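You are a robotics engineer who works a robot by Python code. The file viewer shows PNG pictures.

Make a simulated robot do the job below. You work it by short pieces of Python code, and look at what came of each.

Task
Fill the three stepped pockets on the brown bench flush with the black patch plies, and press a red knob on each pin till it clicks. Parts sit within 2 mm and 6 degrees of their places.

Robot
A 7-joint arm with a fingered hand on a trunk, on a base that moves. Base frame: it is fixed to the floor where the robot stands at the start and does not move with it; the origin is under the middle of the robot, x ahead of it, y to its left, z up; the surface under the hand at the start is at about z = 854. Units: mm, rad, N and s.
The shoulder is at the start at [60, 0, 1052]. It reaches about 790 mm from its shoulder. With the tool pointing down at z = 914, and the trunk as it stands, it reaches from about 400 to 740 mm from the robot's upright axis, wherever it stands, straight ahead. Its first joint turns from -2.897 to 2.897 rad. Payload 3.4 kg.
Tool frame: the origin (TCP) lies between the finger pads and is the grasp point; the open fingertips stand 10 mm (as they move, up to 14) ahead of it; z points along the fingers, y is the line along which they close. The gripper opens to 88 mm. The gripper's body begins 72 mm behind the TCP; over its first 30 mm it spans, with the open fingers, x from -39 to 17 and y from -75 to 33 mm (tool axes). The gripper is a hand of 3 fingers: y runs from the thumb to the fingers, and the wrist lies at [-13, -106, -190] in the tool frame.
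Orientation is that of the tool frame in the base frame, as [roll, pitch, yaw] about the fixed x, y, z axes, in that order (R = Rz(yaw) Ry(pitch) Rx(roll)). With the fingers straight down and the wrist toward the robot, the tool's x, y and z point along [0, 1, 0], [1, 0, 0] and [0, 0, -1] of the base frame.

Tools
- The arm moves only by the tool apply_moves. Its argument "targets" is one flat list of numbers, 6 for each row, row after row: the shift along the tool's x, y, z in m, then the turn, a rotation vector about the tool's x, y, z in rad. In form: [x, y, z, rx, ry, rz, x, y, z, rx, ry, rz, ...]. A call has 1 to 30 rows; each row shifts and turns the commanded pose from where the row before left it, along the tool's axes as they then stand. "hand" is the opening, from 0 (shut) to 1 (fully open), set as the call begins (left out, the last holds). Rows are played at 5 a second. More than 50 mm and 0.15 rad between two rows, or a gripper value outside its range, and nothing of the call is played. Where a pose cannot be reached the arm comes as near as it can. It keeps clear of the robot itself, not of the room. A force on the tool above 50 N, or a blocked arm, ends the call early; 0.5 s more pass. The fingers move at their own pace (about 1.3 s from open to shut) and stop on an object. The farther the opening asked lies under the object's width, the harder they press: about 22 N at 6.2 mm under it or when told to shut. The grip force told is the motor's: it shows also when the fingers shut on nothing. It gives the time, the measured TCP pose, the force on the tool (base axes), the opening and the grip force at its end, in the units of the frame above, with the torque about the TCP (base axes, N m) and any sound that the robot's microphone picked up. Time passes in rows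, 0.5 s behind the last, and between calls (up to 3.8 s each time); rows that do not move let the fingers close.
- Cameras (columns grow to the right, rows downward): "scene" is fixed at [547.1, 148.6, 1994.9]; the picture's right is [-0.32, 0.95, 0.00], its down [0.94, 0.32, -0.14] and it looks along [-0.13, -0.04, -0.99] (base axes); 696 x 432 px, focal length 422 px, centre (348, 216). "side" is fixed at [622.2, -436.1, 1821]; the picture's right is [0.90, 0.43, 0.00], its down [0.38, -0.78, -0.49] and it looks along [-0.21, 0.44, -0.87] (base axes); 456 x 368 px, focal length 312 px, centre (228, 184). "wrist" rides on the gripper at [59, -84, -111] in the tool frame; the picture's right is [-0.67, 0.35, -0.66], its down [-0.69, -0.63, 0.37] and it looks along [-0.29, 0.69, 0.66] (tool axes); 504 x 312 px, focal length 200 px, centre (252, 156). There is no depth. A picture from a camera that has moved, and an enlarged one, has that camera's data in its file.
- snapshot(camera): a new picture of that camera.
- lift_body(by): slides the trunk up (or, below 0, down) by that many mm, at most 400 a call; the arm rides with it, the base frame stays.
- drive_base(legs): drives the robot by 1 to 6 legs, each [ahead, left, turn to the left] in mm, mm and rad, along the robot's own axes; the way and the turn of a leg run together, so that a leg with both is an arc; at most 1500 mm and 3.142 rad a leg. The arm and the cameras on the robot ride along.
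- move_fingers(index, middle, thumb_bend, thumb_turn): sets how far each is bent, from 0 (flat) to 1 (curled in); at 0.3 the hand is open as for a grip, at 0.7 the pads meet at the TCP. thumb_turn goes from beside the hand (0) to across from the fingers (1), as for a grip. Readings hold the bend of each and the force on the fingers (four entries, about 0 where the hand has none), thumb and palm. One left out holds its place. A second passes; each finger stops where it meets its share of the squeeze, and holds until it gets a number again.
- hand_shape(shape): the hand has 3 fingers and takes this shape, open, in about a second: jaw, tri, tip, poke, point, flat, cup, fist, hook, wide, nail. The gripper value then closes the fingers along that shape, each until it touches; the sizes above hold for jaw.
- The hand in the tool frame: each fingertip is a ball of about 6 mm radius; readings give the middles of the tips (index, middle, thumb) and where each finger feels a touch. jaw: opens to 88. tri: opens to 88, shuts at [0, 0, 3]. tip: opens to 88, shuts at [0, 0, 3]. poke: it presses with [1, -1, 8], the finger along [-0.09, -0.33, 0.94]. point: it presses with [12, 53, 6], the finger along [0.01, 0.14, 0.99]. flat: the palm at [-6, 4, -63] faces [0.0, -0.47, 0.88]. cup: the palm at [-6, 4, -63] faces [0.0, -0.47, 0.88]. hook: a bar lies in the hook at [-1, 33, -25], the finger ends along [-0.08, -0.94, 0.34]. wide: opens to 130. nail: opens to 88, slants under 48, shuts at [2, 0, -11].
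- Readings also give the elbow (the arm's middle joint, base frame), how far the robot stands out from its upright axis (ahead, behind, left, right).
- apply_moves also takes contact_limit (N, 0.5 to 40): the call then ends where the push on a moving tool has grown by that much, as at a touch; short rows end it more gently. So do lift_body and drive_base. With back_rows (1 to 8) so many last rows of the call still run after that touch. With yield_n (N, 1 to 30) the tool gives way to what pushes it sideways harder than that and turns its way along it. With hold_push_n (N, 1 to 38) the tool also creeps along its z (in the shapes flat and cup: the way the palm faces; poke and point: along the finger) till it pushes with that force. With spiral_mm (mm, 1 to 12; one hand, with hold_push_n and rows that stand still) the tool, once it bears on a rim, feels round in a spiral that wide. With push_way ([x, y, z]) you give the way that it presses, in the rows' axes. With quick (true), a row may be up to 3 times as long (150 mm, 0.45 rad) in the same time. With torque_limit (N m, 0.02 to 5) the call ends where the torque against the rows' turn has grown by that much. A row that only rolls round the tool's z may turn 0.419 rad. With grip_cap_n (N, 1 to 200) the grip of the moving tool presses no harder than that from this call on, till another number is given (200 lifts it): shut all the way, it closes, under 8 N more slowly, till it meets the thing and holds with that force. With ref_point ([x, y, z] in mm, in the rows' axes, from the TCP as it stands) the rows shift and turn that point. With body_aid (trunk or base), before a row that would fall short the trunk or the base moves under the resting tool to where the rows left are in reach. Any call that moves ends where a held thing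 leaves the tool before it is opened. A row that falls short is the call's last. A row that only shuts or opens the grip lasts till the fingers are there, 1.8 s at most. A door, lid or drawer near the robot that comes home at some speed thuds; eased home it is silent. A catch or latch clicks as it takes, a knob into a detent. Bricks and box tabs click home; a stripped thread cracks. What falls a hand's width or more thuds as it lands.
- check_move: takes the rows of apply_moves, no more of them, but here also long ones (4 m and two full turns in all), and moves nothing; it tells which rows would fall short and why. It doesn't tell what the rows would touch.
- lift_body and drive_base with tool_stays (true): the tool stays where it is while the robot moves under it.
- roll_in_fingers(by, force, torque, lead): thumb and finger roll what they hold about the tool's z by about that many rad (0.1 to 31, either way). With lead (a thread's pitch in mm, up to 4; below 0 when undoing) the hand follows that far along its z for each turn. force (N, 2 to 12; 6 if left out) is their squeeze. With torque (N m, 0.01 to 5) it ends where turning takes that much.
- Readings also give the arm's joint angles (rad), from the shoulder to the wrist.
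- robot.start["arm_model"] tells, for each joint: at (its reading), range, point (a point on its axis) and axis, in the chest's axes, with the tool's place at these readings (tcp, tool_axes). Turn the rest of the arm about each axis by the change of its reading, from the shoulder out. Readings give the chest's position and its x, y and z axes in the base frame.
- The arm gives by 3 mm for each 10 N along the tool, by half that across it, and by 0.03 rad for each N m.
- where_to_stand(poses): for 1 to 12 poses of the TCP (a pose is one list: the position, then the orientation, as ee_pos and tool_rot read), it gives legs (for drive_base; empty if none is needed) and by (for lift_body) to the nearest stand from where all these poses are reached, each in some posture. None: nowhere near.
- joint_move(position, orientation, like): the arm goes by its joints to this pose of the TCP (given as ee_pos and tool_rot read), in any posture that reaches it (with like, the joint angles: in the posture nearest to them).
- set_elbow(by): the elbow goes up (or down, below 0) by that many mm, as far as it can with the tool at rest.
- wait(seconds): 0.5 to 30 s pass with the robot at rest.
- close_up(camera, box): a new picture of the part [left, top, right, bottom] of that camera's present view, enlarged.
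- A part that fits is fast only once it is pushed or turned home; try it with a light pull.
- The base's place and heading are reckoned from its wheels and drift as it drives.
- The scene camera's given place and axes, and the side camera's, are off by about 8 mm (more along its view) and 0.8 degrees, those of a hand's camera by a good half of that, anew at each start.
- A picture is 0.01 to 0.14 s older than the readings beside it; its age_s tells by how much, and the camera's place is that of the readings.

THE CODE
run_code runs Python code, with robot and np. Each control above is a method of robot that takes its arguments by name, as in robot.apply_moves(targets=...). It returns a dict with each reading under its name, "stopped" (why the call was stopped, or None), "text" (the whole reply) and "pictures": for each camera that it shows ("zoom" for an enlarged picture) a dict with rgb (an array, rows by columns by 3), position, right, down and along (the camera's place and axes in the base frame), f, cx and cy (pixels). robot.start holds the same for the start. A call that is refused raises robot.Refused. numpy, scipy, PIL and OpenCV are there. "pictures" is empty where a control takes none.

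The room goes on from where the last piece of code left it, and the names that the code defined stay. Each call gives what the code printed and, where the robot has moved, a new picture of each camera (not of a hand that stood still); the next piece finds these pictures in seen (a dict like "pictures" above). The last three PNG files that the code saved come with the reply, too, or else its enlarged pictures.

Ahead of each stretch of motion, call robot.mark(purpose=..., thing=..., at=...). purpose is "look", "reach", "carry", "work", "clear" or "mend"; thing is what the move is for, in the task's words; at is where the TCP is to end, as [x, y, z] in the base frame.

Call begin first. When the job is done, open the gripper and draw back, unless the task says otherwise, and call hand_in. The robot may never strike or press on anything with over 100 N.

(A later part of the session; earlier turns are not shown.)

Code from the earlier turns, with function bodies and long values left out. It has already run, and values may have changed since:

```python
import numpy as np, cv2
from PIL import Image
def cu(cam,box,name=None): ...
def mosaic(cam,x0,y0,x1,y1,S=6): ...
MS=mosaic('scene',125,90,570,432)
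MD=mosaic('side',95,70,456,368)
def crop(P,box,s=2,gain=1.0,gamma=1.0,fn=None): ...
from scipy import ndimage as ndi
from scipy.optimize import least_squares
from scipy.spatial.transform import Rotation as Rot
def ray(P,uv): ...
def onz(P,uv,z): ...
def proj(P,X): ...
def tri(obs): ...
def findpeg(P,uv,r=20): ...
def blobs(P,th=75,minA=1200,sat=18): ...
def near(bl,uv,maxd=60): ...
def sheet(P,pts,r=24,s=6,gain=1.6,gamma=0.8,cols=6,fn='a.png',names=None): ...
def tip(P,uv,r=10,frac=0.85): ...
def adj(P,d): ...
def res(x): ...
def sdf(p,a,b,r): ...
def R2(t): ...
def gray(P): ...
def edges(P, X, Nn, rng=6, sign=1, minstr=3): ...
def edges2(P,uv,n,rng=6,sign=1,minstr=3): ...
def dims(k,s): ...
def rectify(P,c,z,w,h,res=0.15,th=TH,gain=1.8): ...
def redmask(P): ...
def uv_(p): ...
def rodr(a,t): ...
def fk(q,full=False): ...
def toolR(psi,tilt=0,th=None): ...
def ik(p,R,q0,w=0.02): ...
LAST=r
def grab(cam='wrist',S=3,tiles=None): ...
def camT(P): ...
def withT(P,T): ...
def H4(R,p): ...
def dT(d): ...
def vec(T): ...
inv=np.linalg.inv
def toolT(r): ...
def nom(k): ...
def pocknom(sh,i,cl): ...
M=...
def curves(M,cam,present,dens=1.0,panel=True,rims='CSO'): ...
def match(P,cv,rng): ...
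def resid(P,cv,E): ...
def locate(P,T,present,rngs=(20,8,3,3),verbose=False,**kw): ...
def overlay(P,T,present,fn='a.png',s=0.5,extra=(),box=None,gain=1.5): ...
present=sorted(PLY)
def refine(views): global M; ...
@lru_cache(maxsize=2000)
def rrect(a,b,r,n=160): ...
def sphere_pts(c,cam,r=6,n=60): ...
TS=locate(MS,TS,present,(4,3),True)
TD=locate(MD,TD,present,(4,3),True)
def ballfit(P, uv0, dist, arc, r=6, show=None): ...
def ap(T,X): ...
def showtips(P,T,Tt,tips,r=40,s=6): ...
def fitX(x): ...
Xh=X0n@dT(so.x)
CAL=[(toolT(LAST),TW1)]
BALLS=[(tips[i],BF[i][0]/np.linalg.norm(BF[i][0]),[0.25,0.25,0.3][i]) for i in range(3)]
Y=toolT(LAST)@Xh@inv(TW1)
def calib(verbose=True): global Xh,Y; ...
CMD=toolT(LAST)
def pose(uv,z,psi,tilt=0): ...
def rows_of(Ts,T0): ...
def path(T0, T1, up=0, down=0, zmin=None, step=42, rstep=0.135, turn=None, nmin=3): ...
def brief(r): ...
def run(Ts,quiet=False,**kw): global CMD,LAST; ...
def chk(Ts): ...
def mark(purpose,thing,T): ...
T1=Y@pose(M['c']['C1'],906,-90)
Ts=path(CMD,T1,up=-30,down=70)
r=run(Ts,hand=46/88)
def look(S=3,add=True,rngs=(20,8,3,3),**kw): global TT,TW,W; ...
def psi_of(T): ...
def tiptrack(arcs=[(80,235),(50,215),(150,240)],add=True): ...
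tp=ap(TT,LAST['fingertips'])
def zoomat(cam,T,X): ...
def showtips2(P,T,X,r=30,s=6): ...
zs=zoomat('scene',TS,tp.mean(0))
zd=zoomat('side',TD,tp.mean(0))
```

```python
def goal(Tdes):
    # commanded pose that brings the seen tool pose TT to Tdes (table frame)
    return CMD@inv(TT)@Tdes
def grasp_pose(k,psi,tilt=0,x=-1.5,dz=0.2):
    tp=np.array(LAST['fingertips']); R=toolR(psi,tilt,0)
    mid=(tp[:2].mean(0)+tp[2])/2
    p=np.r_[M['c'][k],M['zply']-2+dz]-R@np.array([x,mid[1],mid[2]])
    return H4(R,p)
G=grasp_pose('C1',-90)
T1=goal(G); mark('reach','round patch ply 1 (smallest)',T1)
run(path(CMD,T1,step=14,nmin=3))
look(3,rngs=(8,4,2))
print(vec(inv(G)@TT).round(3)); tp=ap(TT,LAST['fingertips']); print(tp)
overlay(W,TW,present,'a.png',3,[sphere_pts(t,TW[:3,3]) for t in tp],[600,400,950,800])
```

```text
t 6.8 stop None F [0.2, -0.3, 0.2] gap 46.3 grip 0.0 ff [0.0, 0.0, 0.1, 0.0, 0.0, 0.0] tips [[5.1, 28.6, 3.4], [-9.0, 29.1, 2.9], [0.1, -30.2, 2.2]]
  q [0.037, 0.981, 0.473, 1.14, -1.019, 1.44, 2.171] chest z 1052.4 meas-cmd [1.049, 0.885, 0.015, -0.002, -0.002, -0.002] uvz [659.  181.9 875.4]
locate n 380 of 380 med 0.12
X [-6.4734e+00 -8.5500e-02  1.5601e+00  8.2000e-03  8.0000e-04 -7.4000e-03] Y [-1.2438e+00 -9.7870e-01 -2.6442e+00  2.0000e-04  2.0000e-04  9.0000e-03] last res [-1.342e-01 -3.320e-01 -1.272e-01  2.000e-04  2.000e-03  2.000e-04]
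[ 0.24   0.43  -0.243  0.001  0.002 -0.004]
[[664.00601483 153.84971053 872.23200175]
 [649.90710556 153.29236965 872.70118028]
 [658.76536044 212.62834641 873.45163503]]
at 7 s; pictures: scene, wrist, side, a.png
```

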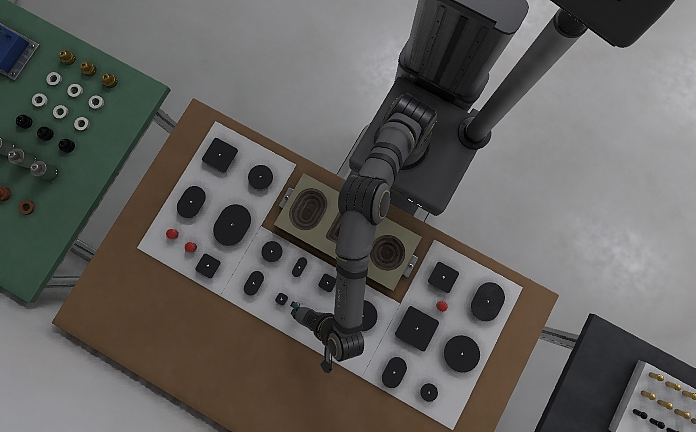

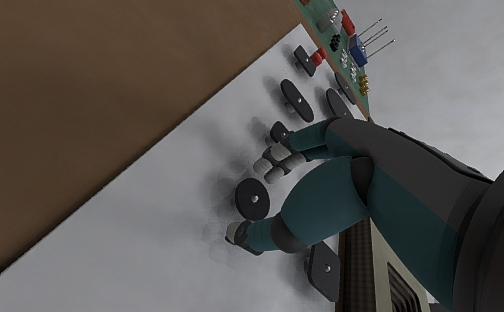

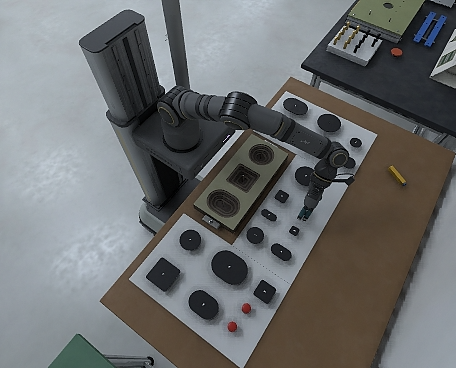

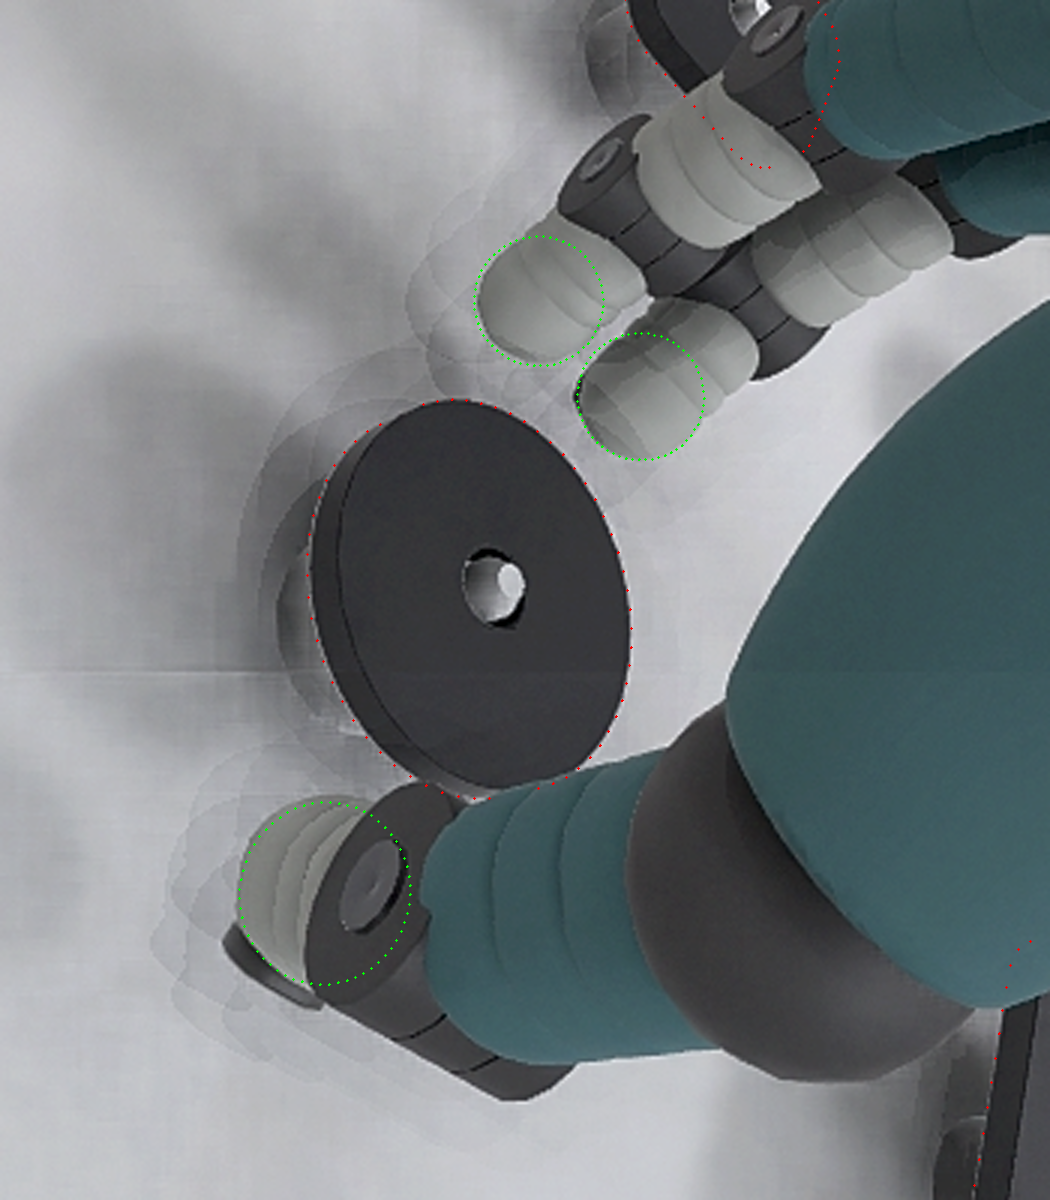

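```python
run([CMD],hand=0,grip_cap_n=7.5); print(LAST['text'])
look(3,add=False,rngs=(8,4,2))
tp=ap(TT,LAST['fingertips']); print(tp)
overlay(W,TW,present,'a.png',3,[sphere_pts(t,TW[:3,3]) for t in tp],[600,400,950,800])
```

```text
t 8.2 stop None F [-0.1, -0.4, -0.8] gap 26.7 grip 7.6 ff [4.0, 1.6, 0.0, 0.1, 5.6, 0.1] tips [[6.2, 17.6, 3.3], [-8.8, 17.9, 2.9], [0.2, -21.1, 2.3]]
  q [0.038, 0.979, 0.473, 1.14, -1.019, 1.44, 2.171] chest z 1052.3 meas-cmd [0.95, 0.9, -0.085, -0.002, -0.002, -0.002] uvz [658.8 182.1 875.6]
time: 8.2
ee_pos: [678.0, 75.0, 872.9]
tool_rot: [-3.141, 0.0, -0.154]
force: [-0.1, -0.4, -0.8]
mean force: [0.15, 0.05, 0.44]
moment: [-0.01, 0.01, -0.02]
finger_gap: 26.7
gripper_force: 7.6
shape: jaw
bend: [0.6, 0.59, 0.57, 1.0]
finger forces: [4.0, 1.6, 0.0, 0.1, 5.6, 0.1]
fingertips: [[6.2, 17.6, 3.3], [-8.8, 17.9, 2.9], [0.2, -21.1, 2.3]]
touch: [[4.1, 13.7, 2.5], [-8.3, 14.0, 3.5], [-0.3, -16.8, 2.2]]
joint angles: [0.038, 0.979, 0.473, 1.14, -1.019, 1.44, 2.171]
elbow: [393.4, 118.0, 1171.0]
joints allow a turn about the tool's z of: [0.524, -3.491]
trunk travel left (down, up): [-525.0, 65.0]
robot x, y, heading: [107.3, 165.0, -0.171]
stands out: [654.0, 277.0, 274.0, 281.0]
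chest position: [105.4, 162.1, 1052.3]
chest axes: [[0.9853, -0.1709, -0.0001], [0.1709, 0.9853, -0.0007], [0.0002, 0.0006, 1.0]]
locate n 362 of 365 med 0.11
[[665.18219494 164.70079324 872.32851291]
 [650.18243116 164.35469777 872.69905938]
 [659.0622469  203.38138102 873.35240983]]
at 8 s; pictures: scene, wrist, side, a.png
```

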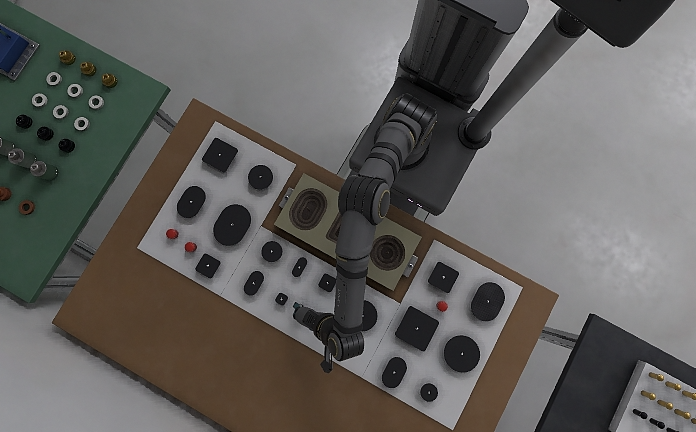

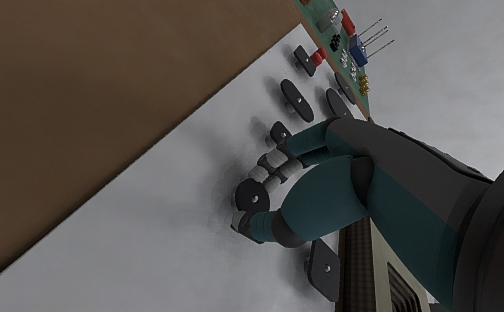

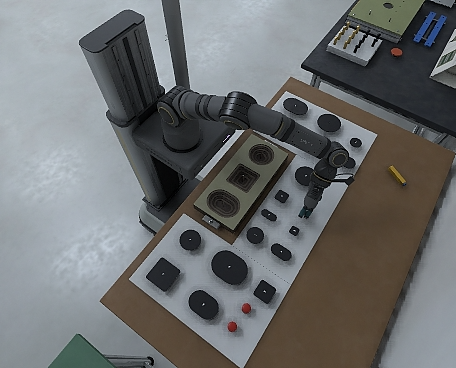

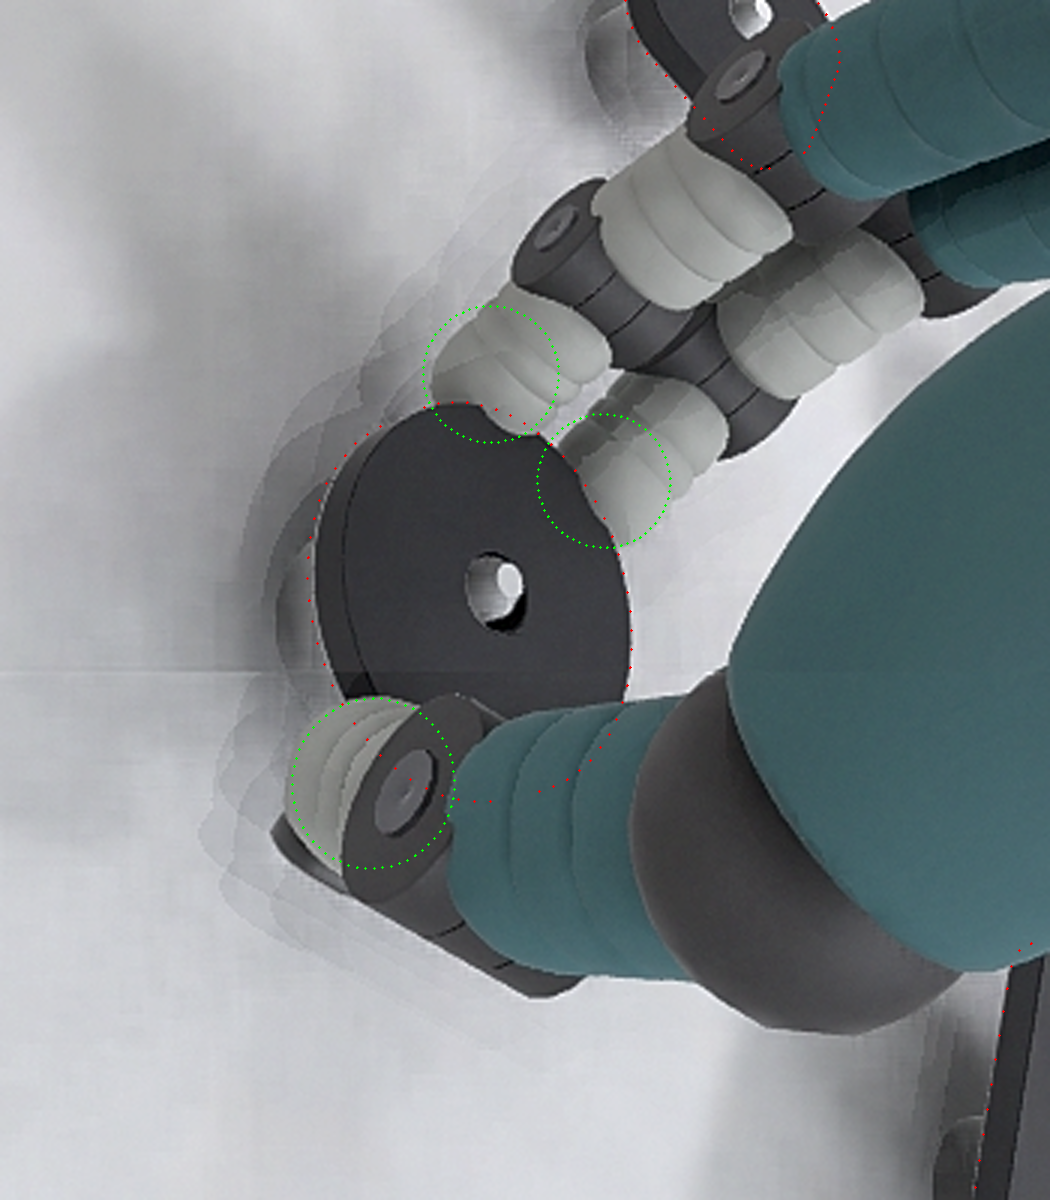

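```python
def plyT(k): return H4(Rot.from_rotvec([0,0,M['th'].get(k,0)]).as_matrix(),np.r_[M['c'][k],M['zply']])   # frame at top face centre
def up(T,dz): T=T.copy(); T[2,3]+=dz; return T
def over(sh,ztop,H,psi=None,spin=0):
    # tool pose (table frame) that holds the ply level over the pin, top face at ztop
    T=H4(Rot.from_rotvec([0,0,spin]).as_matrix(),np.r_[M['c']['P'+sh],ztop])@inv(H); return T
HP=inv(TT)@plyT('C1'); print(vec(HP))
present.remove('C1')
T1=Y@over('C',911,HP)
Ts=[up(CMD,5),up(CMD,14)]; Ts+=path(Ts[-1],T1,up=55,down=30)
print(np.array([(inv(Y)@T)[:3,3] for T in Ts]).round()); c=chk(Ts)
if 'every row is in reach' in c['text']:
    mark('carry','round patch ply 1 (smallest)',T1); run(Ts)
    look(3)
    overlay(W,TW,present,'a.png',1)
```

```text
[-1.87797339e+00 -1.25775490e+00  1.11236430e+00  3.14066543e+00
  4.78852824e-03  3.05229533e-03]
[[658. 183. 881.]
 [658. 183. 890.]
 [657. 183. 901.]
 [646. 188. 923.]
 [614. 201. 935.]
 [579. 216. 939.]
 [545. 230. 941.]
 [511. 244. 940.]
 [476. 258. 939.]
 [442. 272. 934.]
 [421. 281. 923.]
 [419. 282. 912.]]
12 rows: every row is in reach
fingertips at the last pose, as now bent (base frame): [[461.0, 194.0, 907.0], [446.0, 195.0, 907.0], [461.0, 232.0, 908.0]]
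t 11.2 stop None F [-0.3, -0.4, 0.3] gap 25.4 grip 7.7 ff [4.7, 2.4, 0.0, 0.0, 7.0, 0.0] tips [[5.1, 16.9, 3.6], [-9.8, 18.1, 2.8], [0.2, -21.1, 2.3]]
  q [-0.007, 0.321, 0.735, 2.11, -0.688, 1.361, 2.667] chest z 1051.4 meas-cmd [-0.04, 0.765, -0.532, -0.002, -0.001, -0.001] uvz [418.6 281.5 912.6]
locate n 807 of 820 med 0.12
X [-6.3037e+00  1.2820e-01  1.5221e+00  9.4000e-03 -2.0000e-04 -7.8000e-03] Y [-1.0550e+00 -2.3150e+00 -2.6118e+00  1.0000e-04  2.0000e-04  1.0900e-02] last res [ 0.2337 -0.2049 -0.0221  0.0004  0.0018  0.0006]
at 11 s; pictures: scene, wrist, side, a.png
```

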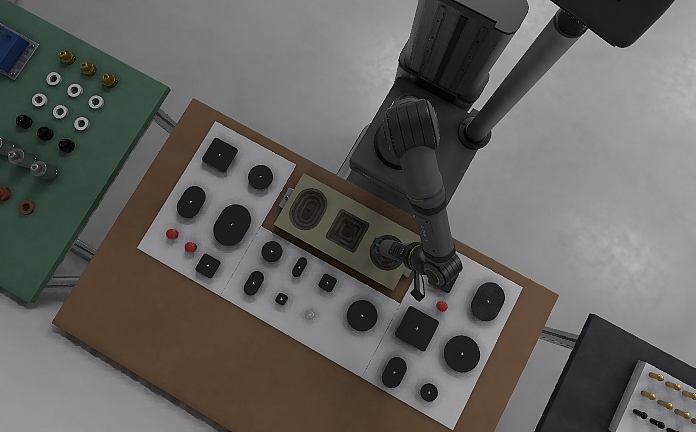

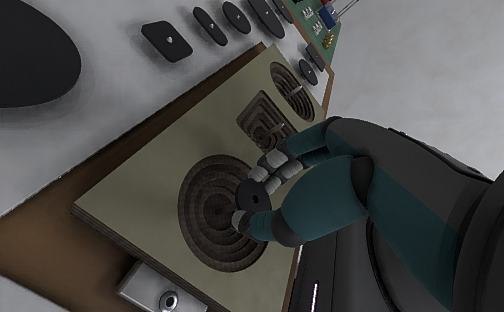

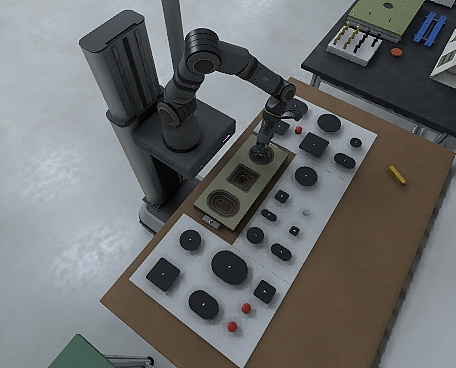

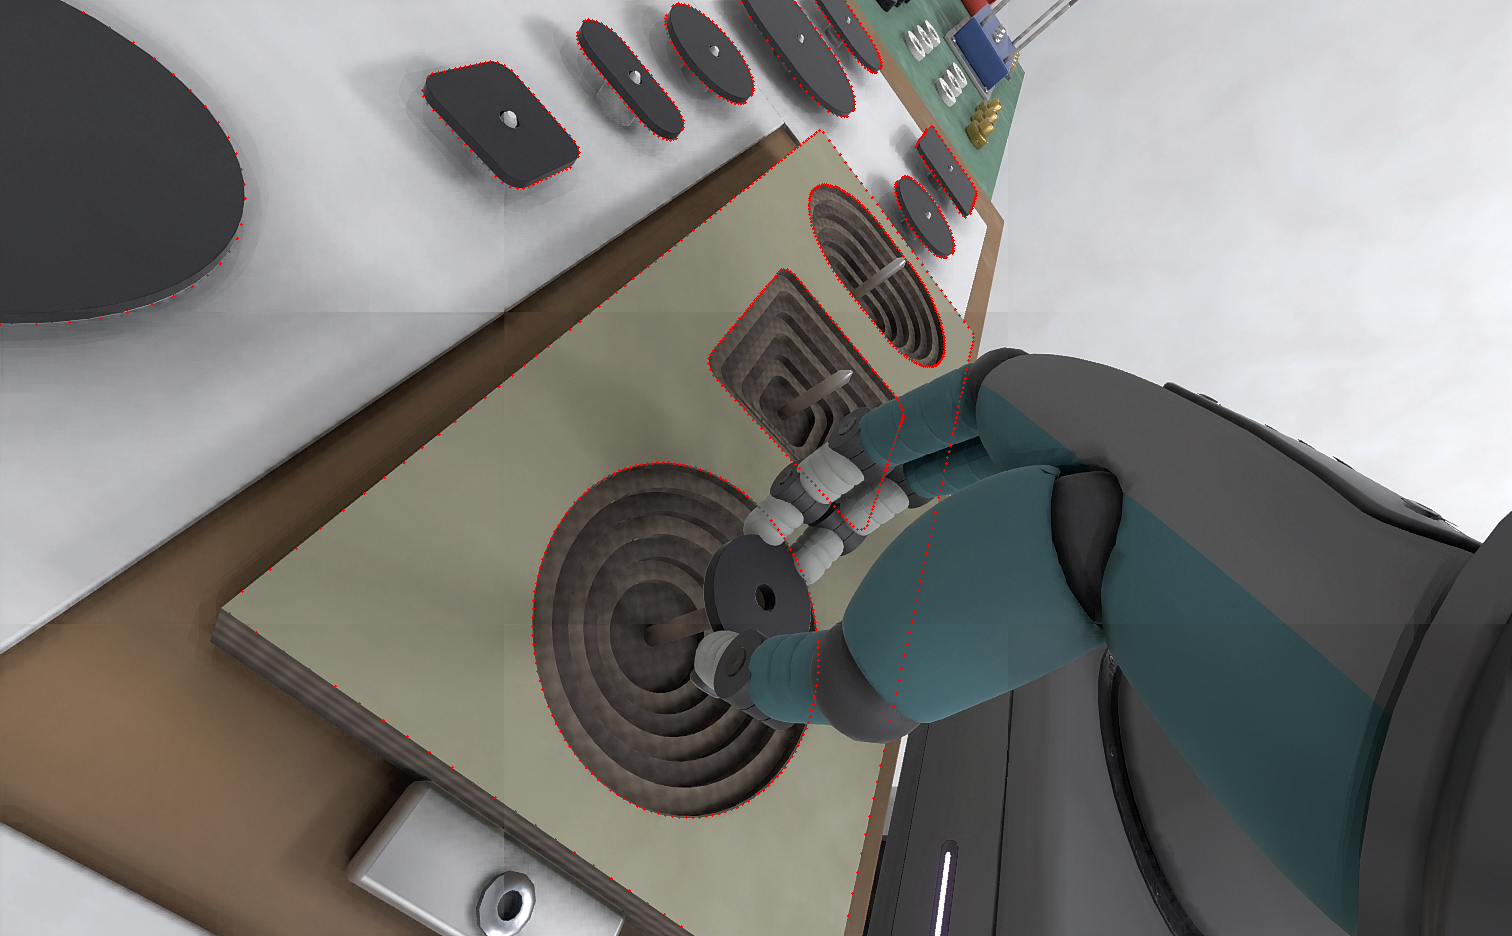

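```python
def cedges(P,uv,n,rng):
    if 'cb' not in P: P['cb']=cv2.GaussianBlur(P['rgb'].astype(np.float32),(0,0),1.0)
    s=np.arange(-rng-1,rng+1.01,0.25); Q=uv[:,None]+s[None,:,None]*n[:,None]
    v=np.stack([ndi.map_coordinates(P['cb'][...,c],[Q[...,1],Q[...,0]],order=1,mode='nearest') for c in range(3)],-1)
    d=np.linalg.norm(v[:,8:]-v[:,:-8],axis=-1)/2; ss=s[4:-4]
    i=d.argmax(1); ok=(d.max(1)>1.6)&(i>0)&(i<len(ss)-1)
    w=np.clip(d-0.6*d.max(1)[:,None],0,None)*(np.abs(ss[None]-ss[i][:,None])<2.5)
    off=(w*ss).sum(1)/(w.sum(1)+1e-9); return uv+off[:,None]*n,ok
def samp(P,uv): return np.stack([ndi.map_coordinates(P['cb'][...,c],[uv[:,1],uv[:,0]],order=1,mode='nearest') for c in range(3)],-1)
def occl(X,cam,tips):
    # tool-frame points hidden by the fingers (balls and rough capsules)
    d=X-cam; L=np.linalg.norm(d,axis=1); d=d/L[:,None]; hid=np.zeros(len(X),bool)
    S=[(t,7.3) for t in tips]+[(tips[2]+f*np.array([0,-6,-14.]),9+f*.6) for f in np.arange(0.5,5,0.4)]
    for c,r in S:
        t=d@(c-cam); hid|=(np.linalg.norm(np.cross(d,c-cam),axis=1)<r)&(t<L+4)
    return hid
def plycurves(k,H,cam):
    c=ap(inv(H),cam)[0]; out=[]
    p,n=rrect(*nom(k),240); s=((c[:2]-p)*n).sum(1)/np.linalg.norm(c[:2]-p,axis=1)
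    out.append((np.c_[p,0*s],np.c_[n,0*s],'top'))
    f=s>0.25; out.append((np.c_[p,0*s-4][f],np.c_[n,0*s][f],'bot'))
    p,n=rrect(RH*2,RH*2,RH,40); out.append((np.c_[p,0*p[:,0]],np.c_[-n,0*p[:,0]],'hole'))
    return out
RH=3.5
def fitply(k,H0,P,Tc,tips=None,sig=(1,1,.5,.03,.03,.05),rngs=(8,4,2.5,2),fn='b.png',verbose=True):
    Q=withT(P,Tc); H=H0.copy(); cam=Tc[:3,3]
    for rng in rngs:
        E=[]
        for X,N,nm in plycurves(k,H,cam):
            Xw=ap(H,X); Nw=N@H[:3,:3].T; Tw=np.cross(H[:3,2],Nw)
            uv=proj(Q,Xw); t=proj(Q,Xw+.1*Tw)-uv; t/=np.linalg.norm(t,axis=1)[:,None]; n=np.c_[t[:,1],-t[:,0]]; n*=np.sign(((proj(Q,Xw+.1*Nw)-uv)*n).sum(1))[:,None]
            e,ok=cedges(Q,uv,n,rng)
            ok&=(uv>8).all(1)&(uv[:,0]<P['rgb'].shape[1]-8)&(uv[:,1]<P['rgb'].shape[0]-8)
            if tips is not None: ok&=~occl(Xw,cam,tips)
            col=samp(Q,e-3*n); ok&=(col[:,1]<col[:,0]*1.15+3)&(col.mean(1)<125)
            E.append((X[ok],e[ok],n[ok],nm))
        def rs(d):
            Hn=H@dT(d); return np.concatenate([((proj(Q,ap(Hn,X))-e)*n).sum(1)/1.0*(1.5 if nm=='hole' else 1) for X,e,n,nm in E if len(X)]+[vec(inv(H0)@Hn)/sig*0.7])
        so=least_squares(rs,np.zeros(6),loss='cauchy',f_scale=max(.6,rng/5),x_scale=[1,1,1,.03,.03,.03]); H=H@dT(so.x)
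    if verbose: print('ply n',[len(e[0]) for e in E],'inl',(np.abs(so.fun[:-6])<1).sum(),'med',np.median(np.abs(so.fun)).round(2),'shift',vec(inv(H0)@H).round(3))
    if fn:
        allp=proj(Q,np.vstack([ap(H,X) for X,_,_ in plycurves(k,H,cam)])); lo=np.maximum(allp.min(0)-40,0).astype(int); hi=np.minimum(allp.max(0)+40,P['rgb'].shape[1::-1]).astype(int)
        s=min(4,800/(hi-lo).max()); im=crop(P,[*lo,*hi],s,1.9,0.8).copy()
        for u,v in (allp[::2]-lo+.5)*s-.5: cv2.circle(im,(int(round(u)),int(round(v))),1,(0,255,0),-1)
        Image.fromarray(im).save(fn)
    return H
def plytiles(k,H,S=6):
    Q=withT(dict(rgb=np.zeros((2,2,3),np.uint8),f=200.5*S,cx=252*S,cy=156*S),Xh)
    uv=proj(Q,np.vstack([ap(H,X) for X,_,_ in plycurves(k,H,Xh[:3,3])])); lo=uv.min(0)-25; hi=uv.max(0)+25
    return {(i,j) for i in range(int(lo[0]//504),int(hi[0]//504)+1) for j in range(int(lo[1]//312),int(hi[1]//312)+1)}
def held(k):
    global HP,W6
    W6=grab('wrist',6,plytiles(k,HP)); HP=fitply(k,HP,W6,Xh,np.array(LAST['fingertips']))
    T=TT@HP; 
    yaw=np.degrees(np.arctan2(T[1,0],T[0,0])); print('ply in table: off pin',(T[:2,3]-M['c']['P'+k[0]]).round(2),'top z',T[2,3].round(2),'yaw',yaw.round(2),'tilt',np.degrees(T[:2,2]).round(2))
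HP0=HP.copy(); held('C1'); print(LAST['touch'])
```

```text
ply n [111, 52, 25] inl 143 med 0.52 shift [-0.795 -0.998 -0.948 -0.006  0.01  -0.002]
ply in table: off pin [-0.26 -1.13] top z 910.61 yaw -0.21 tilt [0.54 0.39]
[[4.3, 14.0, 2.9], [-8.0, 13.9, 3.0], [-0.2, -16.9, 1.9]]
at 11 s; pictures: b.png
```

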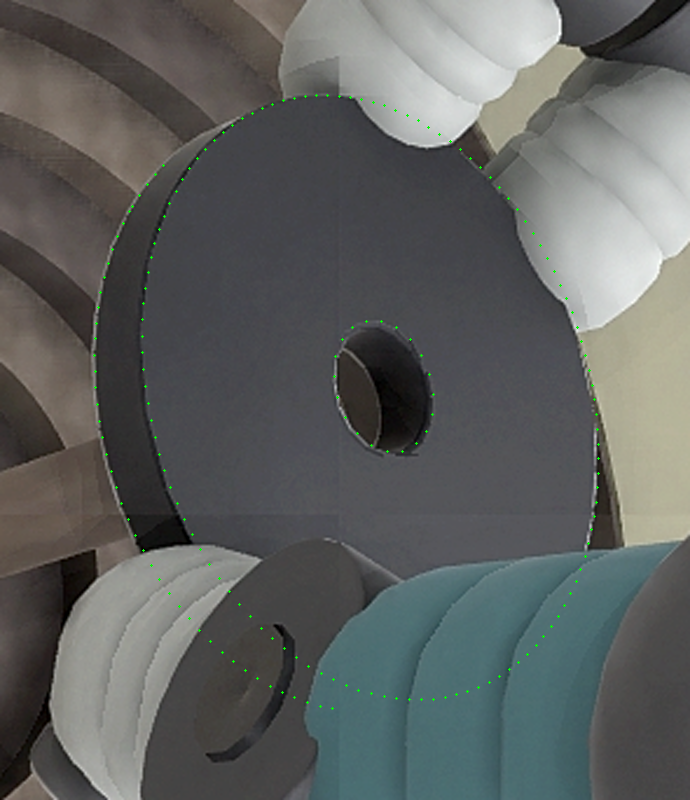

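```python
def held(k,sig=(1,1,.06,.03,.03,.05),fn='b.png'):
    global HP,W6
    W6=grab('wrist',6,plytiles(k,HP)); HP=fitply(k,HP,W6,Xh,np.array(LAST['fingertips']),sig=sig,fn=fn)
    T=TT@HP
    yaw=np.degrees(np.arctan2(T[1,0],T[0,0])); print('ply in table: off pin',(T[:2,3]-M['c']['P'+k[0]]).round(2),'top z',T[2,3].round(2),'yaw',yaw.round(2),'tilt',np.degrees(T[:2,2]).round(2))
HP=HP0.copy(); held('C1',fn=None)
def level(k): return M['zpan']-4*(6-int(k[1]))
def lower(k,ztop,spin=0,cl=4):
    Ta=goal(over(k[0],max(ztop,906.5),HP,spin=spin)); Tb=goal(over(k[0],ztop,HP,spin=spin))
    n=int(np.ceil(np.linalg.norm(Ta[:3,3]-Tb[:3,3])/5))
    Ts=[Ta]+[up(Tb,(Ta[2,3]-Tb[2,3])*(1-(i+1)/n)) for i in range(n)]
    return run(Ts,contact_limit=cl)
T1=goal(over('C',level('C1')+14,HP)); mark('carry','round patch ply 1 (smallest)',T1)
lower('C1',level('C1')+14); print(LAST.get('touch'))
look(3,rngs=(8,4,2)); held('C1')
```

```text
ply n [123, 48, 24] inl 144 med 0.52 shift [-0.229 -0.269 -0.009 -0.003  0.012 -0.067]
ply in table: off pin [ 0.31 -0.4 ] top z 911.55 yaw -3.89 tilt [0.61 0.2 ]
t 13.2 stop None F [0.3, -0.4, 0.1] gap 25.6 grip 7.9 ff [4.6, 2.7, 0.1, 0.1, 7.2, 0.0] tips [[5.1, 16.9, 3.6], [-8.8, 17.4, 2.8], [0.2, -21.1, 2.3]]
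  q [-0.045, 0.396, 0.702, 2.155, -0.78, 1.274, 2.73] chest z 1051.4 meas-cmd [1.392, 0.353, -0.947, -0.002, -0.002, 0.008] uvz [420.1 283.  880. ]
[[3.5, 13.8, 3.0], [-8.2, 14.1, 2.4], [-0.2, -17.2, 1.9]]
locate n 697 of 704 med 0.13
X [-6.3183e+00  4.0400e-02  1.5788e+00  8.9000e-03 -1.0000e-04 -7.2000e-03] Y [-1.1236e+00 -1.5443e+00 -2.5618e+00  2.0000e-04  2.0000e-04  9.7000e-03] last res [-1.2197e+00  1.0280e-01  2.3390e-01  1.0000e-04  2.0000e-04 -1.1000e-03]
ply n [110, 52, 24] inl 144 med 0.38 shift [ 0.113  0.244  0.394  0.015 -0.014 -0.001]
ply in table: off pin [-0.21  0.23] top z 878.9 yaw -0.38 tilt [-0.63 -0.82]
at 13 s; pictures: scene, wrist, side, b.png
```

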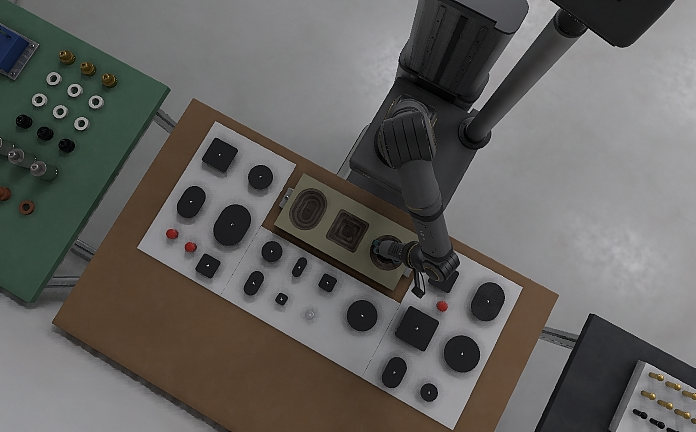

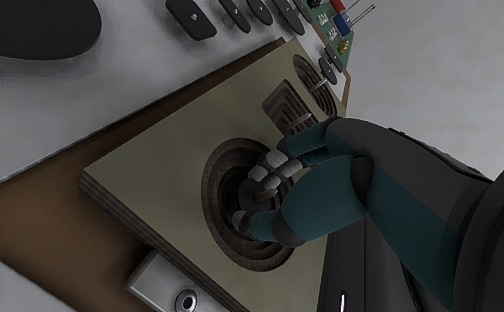

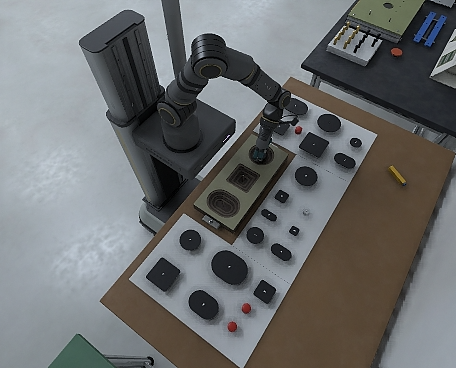

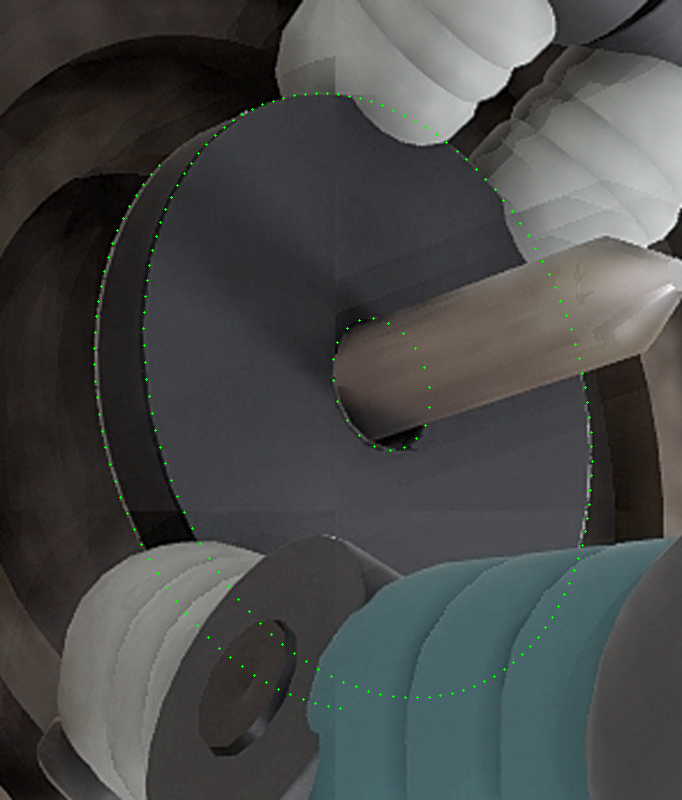

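```python
def fit_seated(k,fn='b.png'):
    H0=H4(np.eye(3),np.r_[M['c']['P'+k[0]],level(k)])
    Hs=inv(TT)@H0; P=grab('wrist',6,plytiles(k,Hs)); Q=withT(P,TW)
    p,n=rrect(*nom(k),160); X=ap(H0,np.c_[p,0*p[:,0]]); uv=proj(Q,X)
    lo=np.maximum(uv.min(0)-90,0).astype(int); hi=np.minimum(uv.max(0)+90,P['rgb'].shape[1::-1]).astype(int)
    s=min(3,900/(hi-lo).max()); im=crop(P,[*lo,*hi],s,2.2,0.8).copy()
    for u,v in (uv[::3]-lo+.5)*s-.5: cv2.circle(im,(int(round(u)),int(round(v))),1,(0,255,0),-1)
    Image.fromarray(im).save(fn)
def release(k,gap,rise=26,name=''):
    T1=up(CMD,rise); mark('clear',name,T1)
    run([CMD,CMD,CMD,up(CMD,rise*0.35),T1],hand=gap/88)
release('C1',34,name='round patch ply 1 (smallest)')
look(3,rngs=(8,4,2)); fit_seated('C1')
```

```text
t 15.4 stop None F [-0.1, -0.2, -0.6] gap 33.1 grip 0.1 ff [0.0, 0.0, 0.1, 0.0, 0.0, 0.0] tips [[4.8, 22.7, 3.2], [-7.9, 23.3, 2.7], [-0.9, -24.3, 3.3]]
  q [-0.024, 0.314, 0.724, 2.145, -0.719, 1.312, 2.656] chest z 1051.4 meas-cmd [0.161, -1.146, -1.356, -0.0, -0.0, 0.008] uvz [418.5 284.2 906.3]
locate n 796 of 809 med 0.12
X [-6.3710e+00 -3.1200e-02  1.5763e+00  8.5000e-03  3.0000e-04 -7.2000e-03] Y [-1.3124e+00 -9.9090e-01 -2.3657e+00  3.0000e-04  3.0000e-04  9.0000e-03] last res [ 1.3800e-02  5.1330e-01  1.1072e+00 -2.0000e-04 -8.0000e-04 -1.0000e-03]
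at 15 s; pictures: scene, wrist, side, b.png
```

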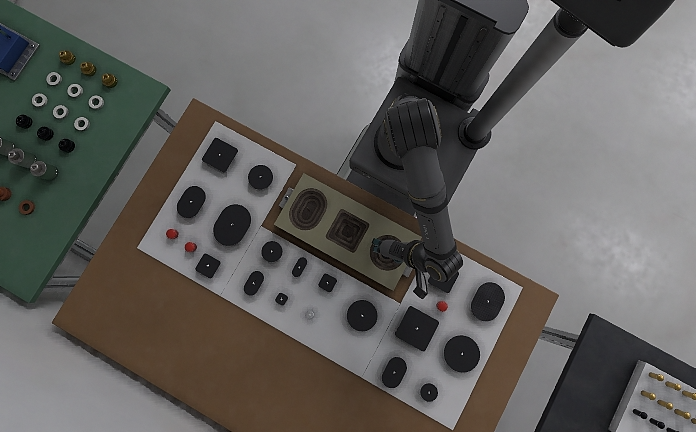

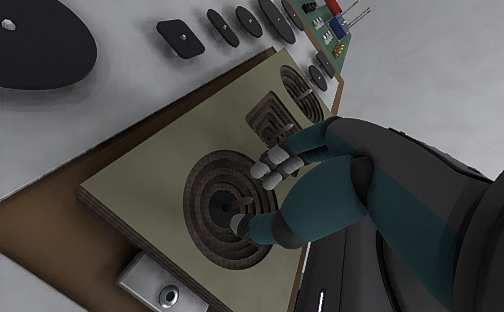

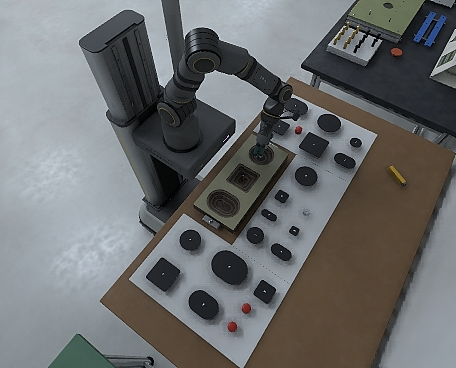

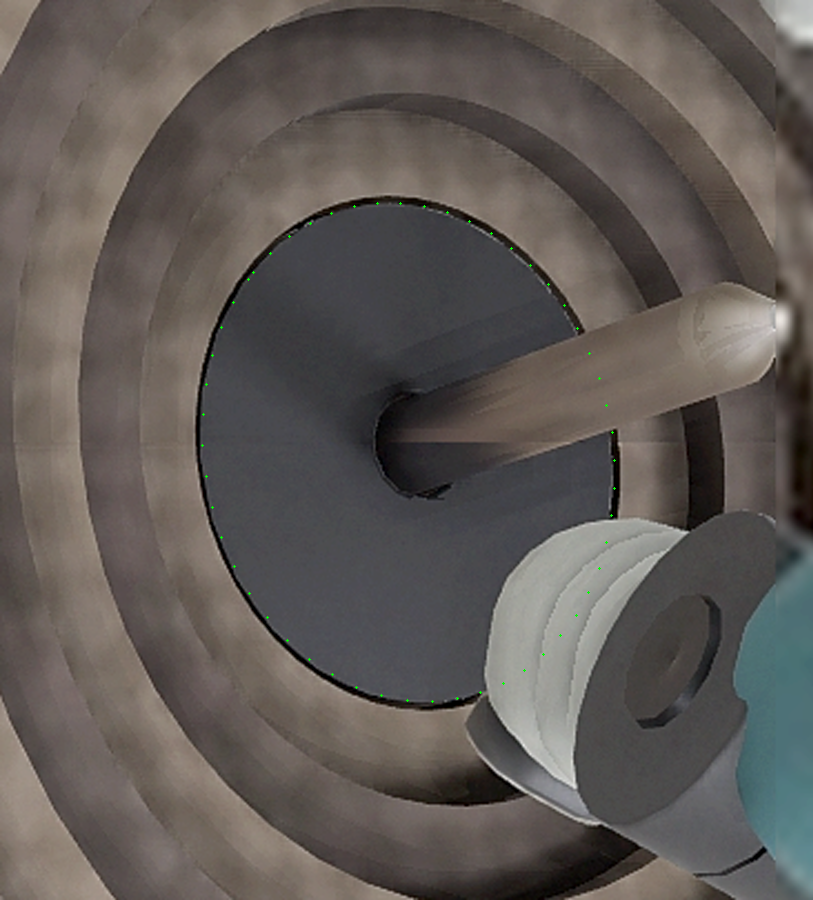

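```python
def rob(r,c): return np.sign(r)*c*np.sqrt(np.log1p((r/c)**2))
def fitply(k,H0,P,Tc,tips=None,sig=(1,1,.1,.02,.02,.05),rngs=(10,5,2.5,2),fn='b.png',verbose=True):
    Q=withT(P,Tc); H=H0.copy(); cam=Tc[:3,3]; sig=np.array(sig,float)
    if k[0] in 'CK': sig[5]=1e-4
    for rng in rngs:
        E=[]
        for X,N,nm in plycurves(k,H,cam):
            Xw=ap(H,X); Nw=N@H[:3,:3].T; Tw=np.cross(H[:3,2],Nw)
            uv=proj(Q,Xw); t=proj(Q,Xw+.1*Tw)-uv; t/=np.linalg.norm(t,axis=1)[:,None]; n=np.c_[t[:,1],-t[:,0]]; n*=np.sign(((proj(Q,Xw+.1*Nw)-uv)*n).sum(1))[:,None]
            e,ok=cedges(Q,uv,n,rng)
            ok&=(uv>8).all(1)&(uv[:,0]<P['rgb'].shape[1]-8)&(uv[:,1]<P['rgb'].shape[0]-8)
            if tips is not None: ok&=~occl(Xw,cam,tips)
            col=samp(Q,e-3*n); ok&=(col[:,1]<col[:,0]*1.15+3)&(col.mean(1)<125)
            E.append((X[ok],e[ok],n[ok],nm))
        c=max(.7,rng/5)
        def rs(d):
            Hn=H@dT(d[:6]); return np.concatenate([rob(((proj(Q,ap(Hn,X))-e)*n).sum(1)+d[6],c)*0.5 for X,e,n,nm in E if len(X)]+[vec(inv(H0)@Hn)/sig,[d[6]/0.7]])
        so=least_squares(rs,np.zeros(7),x_scale=[1,1,1,.03,.03,.03,1]); H=H@dT(so.x[:6])
    if verbose: print('ply n',[len(e[0]) for e in E],'inl',(np.abs(so.fun[:-7])<.35).sum(),'shift',vec(inv(H0)@H).round(3),'edge',so.x[6].round(2))
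    if fn:
        allp=proj(Q,np.vstack([ap(H,X) for X,_,_ in plycurves(k,H,cam)])); lo=np.maximum(allp.min(0)-40,0).astype(int); hi=np.minimum(allp.max(0)+40,P['rgb'].shape[1::-1]).astype(int)
        s=min(3,800/(hi-lo).max()); im=crop(P,[*lo,*hi],s,1.9,0.8).copy()
        for u,v in (allp[::2]-lo+.5)*s-.5: cv2.circle(im,(int(round(u)),int(round(v))),1,(0,255,0),-1)
        Image.fromarray(im).save(fn)
    return H
def held(k,sig=(1,1,.1,.02,.02,.05),fn='b.png'):
    global HP,W6
    W6=grab('wrist',6,plytiles(k,HP)); HP=fitply(k,HP,W6,Xh,np.array(LAST['fingertips']),sig=sig,fn=fn)
    T=TT@HP
    yaw=np.degrees(np.arctan2(T[1,0],T[0,0])); print('ply in table: off pin',(T[:2,3]-M['c']['P'+k[0]]).round(2),'top z',T[2,3].round(2),'yaw',yaw.round(2),'tilt',np.degrees(T[:2,2]).round(2),'touch',LAST.get('touch'))
NM=lambda k:{'C':'round','S':'square','O':'oval'}[k[0]]+' patch ply '+k[1] if k[0]!='K' else 'red knob'
def width(k): return nom(k)[1]
def gpose(k,psi,tilt=0,x=None,mid=(-0.8,2.85),dz=0.2):
    R=toolR(psi,tilt,0); x=(-1.5 if k[0]=='C' else -1.0) if x is None else x
    return H4(R,np.r_[M['c'][k],M['zply']-2+dz]-R@np.array([x,mid[0],mid[1]]))
def reach(k,psi,tilt=0,turn=None,gap=None,zt=945,go=True):
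    global G,GA
    GA=(k,psi,tilt); G=gpose(k,psi,tilt); T1=Y@G; Th=up(T1,24)
    z0=(inv(Y)@CMD)[2,3]
    Ts=path(CMD,Th,up=max(zt+8-z0,5),down=zt-G[2,3]-24,turn=turn)+[up(T1,12),up(T1,4),T1]
    c=chk(Ts)
    if not go or 'every row is in reach' not in c['text']: print(np.array([(inv(Y)@T)[:3,3] for T in Ts]).round()); return False
    mark('reach',NM(k),T1)
    run(Ts,**({} if gap==-1 else dict(hand=(gap or min(88,width(k)+13))/88)))
    look(3,rngs=(8,4,2))
    tp=np.array(LAST['fingertips']); mid=(tp[:2].mean(0)+tp[2])/2; G=gpose(k,psi,tilt,mid=mid[1:])
    print('off grasp',vec(inv(G)@TT).round(3),'tips z',ap(TT,tp)[:,2].round(1))
    return not LAST['stopped']
def close(k,cap=7.5):
    global HP,HP0
    T1=goal(G); d=vec(inv(CMD)@T1)
    if np.linalg.norm(d[:3])<0.5 and np.linalg.norm(d[3:])<0.01: T1=CMD
    run([T1,T1] if T1 is not CMD else [T1],hand=0,grip_cap_n=cap)
    look(3,add=False,rngs=(8,4,2))
    HP=inv(TT)@plyT(k); HP0=HP.copy(); print('HP',HP[:3,3].round(2),'touch',LAST.get('touch'))
reach('S1',-90)
```

```text
14 rows: every row is in reach
fingertips at the last pose, as now bent (base frame): [[665.0, -32.0, 871.0], [651.0, -30.0, 871.0], [668.0, 15.0, 871.0]]
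t 18.5 stop None F [0.6, 0.7, 0.7] gap 40.2 grip 0.1 ff [0.0, 0.0, 0.0, 0.0, 0.1, 0.0] tips [[5.1, 26.5, 3.2], [-9.1, 27.0, 3.6], [-0.5, -26.8, 4.4]]
  q [0.188, 0.925, 0.426, 1.218, -1.031, 1.328, 2.07] chest z 1051.7 meas-cmd [0.199, 1.18, -2.138, -0.005, -0.004, 0.004] uvz [658.3  96.5 877.7]
locate n 293 of 294 med 0.15
X [-6.4101e+00 -8.4200e-02  1.5078e+00  8.2000e-03  5.0000e-04 -6.4000e-03] Y [-1.3559e+00 -7.0830e-01 -2.1841e+00  2.0000e-04  1.0000e-04  8.2000e-03] last res [ 4.470e-02 -3.947e-01  7.489e-01 -1.000e-03  6.000e-04  1.000e-04]
off grasp [ 0.309  1.412 -0.088 -0.006 -0.003  0.003] tips z [873.6 873.3 872.2]
at 19 s; pictures: scene, wrist, side, 293_zoom.png, 294_zoom.png, 295_zoom.png
```

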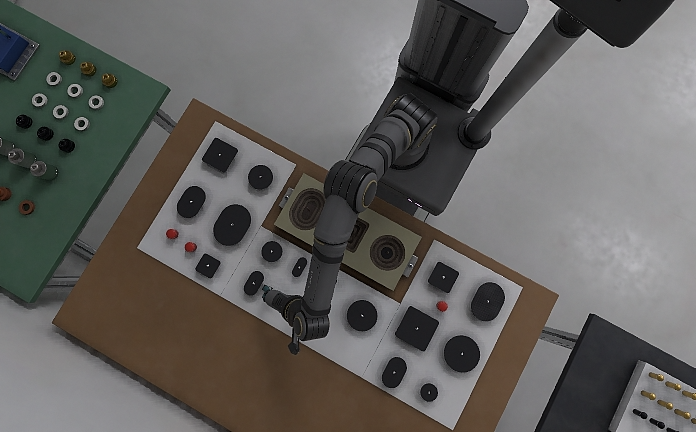

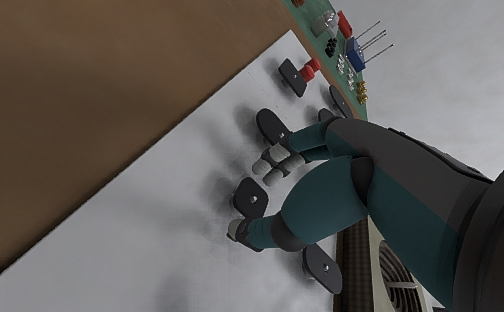

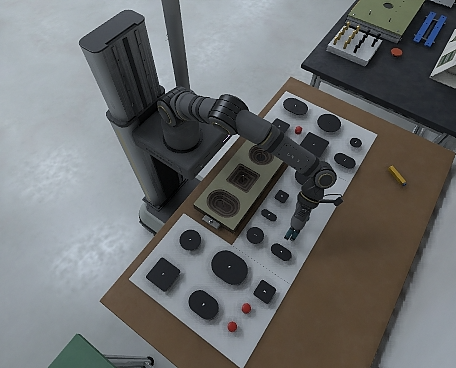

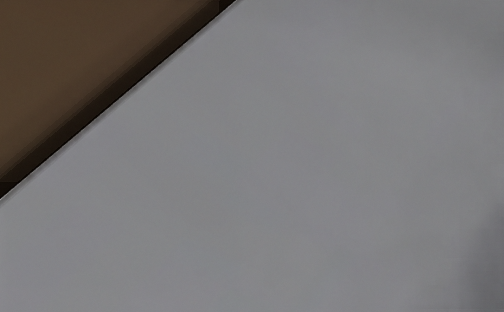

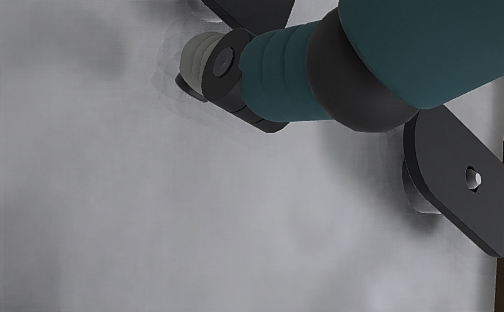

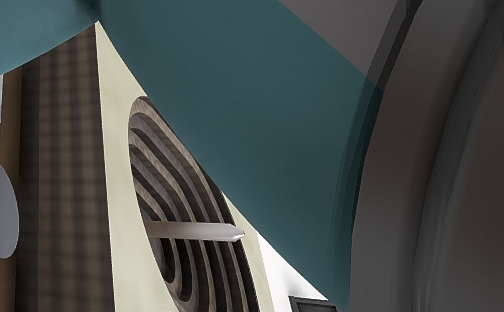

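```python
def look(S=3,add=True,rngs=(8,4,2),**kw):
    global W,TW,TT,CMD
    W=grab('wrist',S); T0=inv(Y)@toolT(LAST)@Xh
    TW=locate(W,T0,present,rngs,True,**kw)
    dv=vec(inv(T0@inv(Xh))@TW@inv(Xh))
    if np.linalg.norm(dv[:3])>3 or np.linalg.norm(dv[3:])>0.012: print('WARNING locate off',dv)
    elif add: CAL.append((toolT(LAST),TW)); calib(False)
    TT=TW@inv(Xh); CMD=Y@TT
def gpose(k,psi,tilt=0,x=None,mid=None,dz=0.2):
    R=toolR(psi,tilt,0); x=(-1.5 if k[0]=='C' else -1.0) if x is None else x
    return H4(R,np.r_[M['c'][k],M['zply']-2+dz]-R@np.array([x,-1.1,2.85]))
def view(fn='a.png'):
    tp=ap(TT,LAST['fingertips']); overlay(W,TW,present,fn,1.5,[sphere_pts(t,TW[:3,3]) for t in tp],[520,330,1020,860])
G=gpose('S1',-90); print(vec(inv(G)@TT).round(3))
close('S1'); view()
```

```text
[ 0.309  0.337 -1.138 -0.006 -0.003  0.003]
t 19.5 stop None F [0.4, 0.4, 0.2] gap 22.7 grip 8.0 ff [0.8, 1.1, 0.0, 0.0, 1.8, 0.1] tips [[5.7, 17.6, 4.2], [-9.6, 17.0, 4.4], [0.4, -21.6, 2.9]]
  q [0.197, 0.92, 0.429, 1.23, -1.03, 1.311, 2.066] chest z 1051.7 meas-cmd [1.128, 1.624, -0.98, -0.002, -0.004, -0.0] uvz [659.   96.5 875.2]
locate n 262 of 266 med 0.14
HP [-1.39 -1.82  0.44] touch [[4.9, 12.2, 3.0], [-9.8, 11.5, 3.7], [-0.1, -16.2, 3.3]]
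at 20 s; pictures: scene, wrist, side, a.png
```

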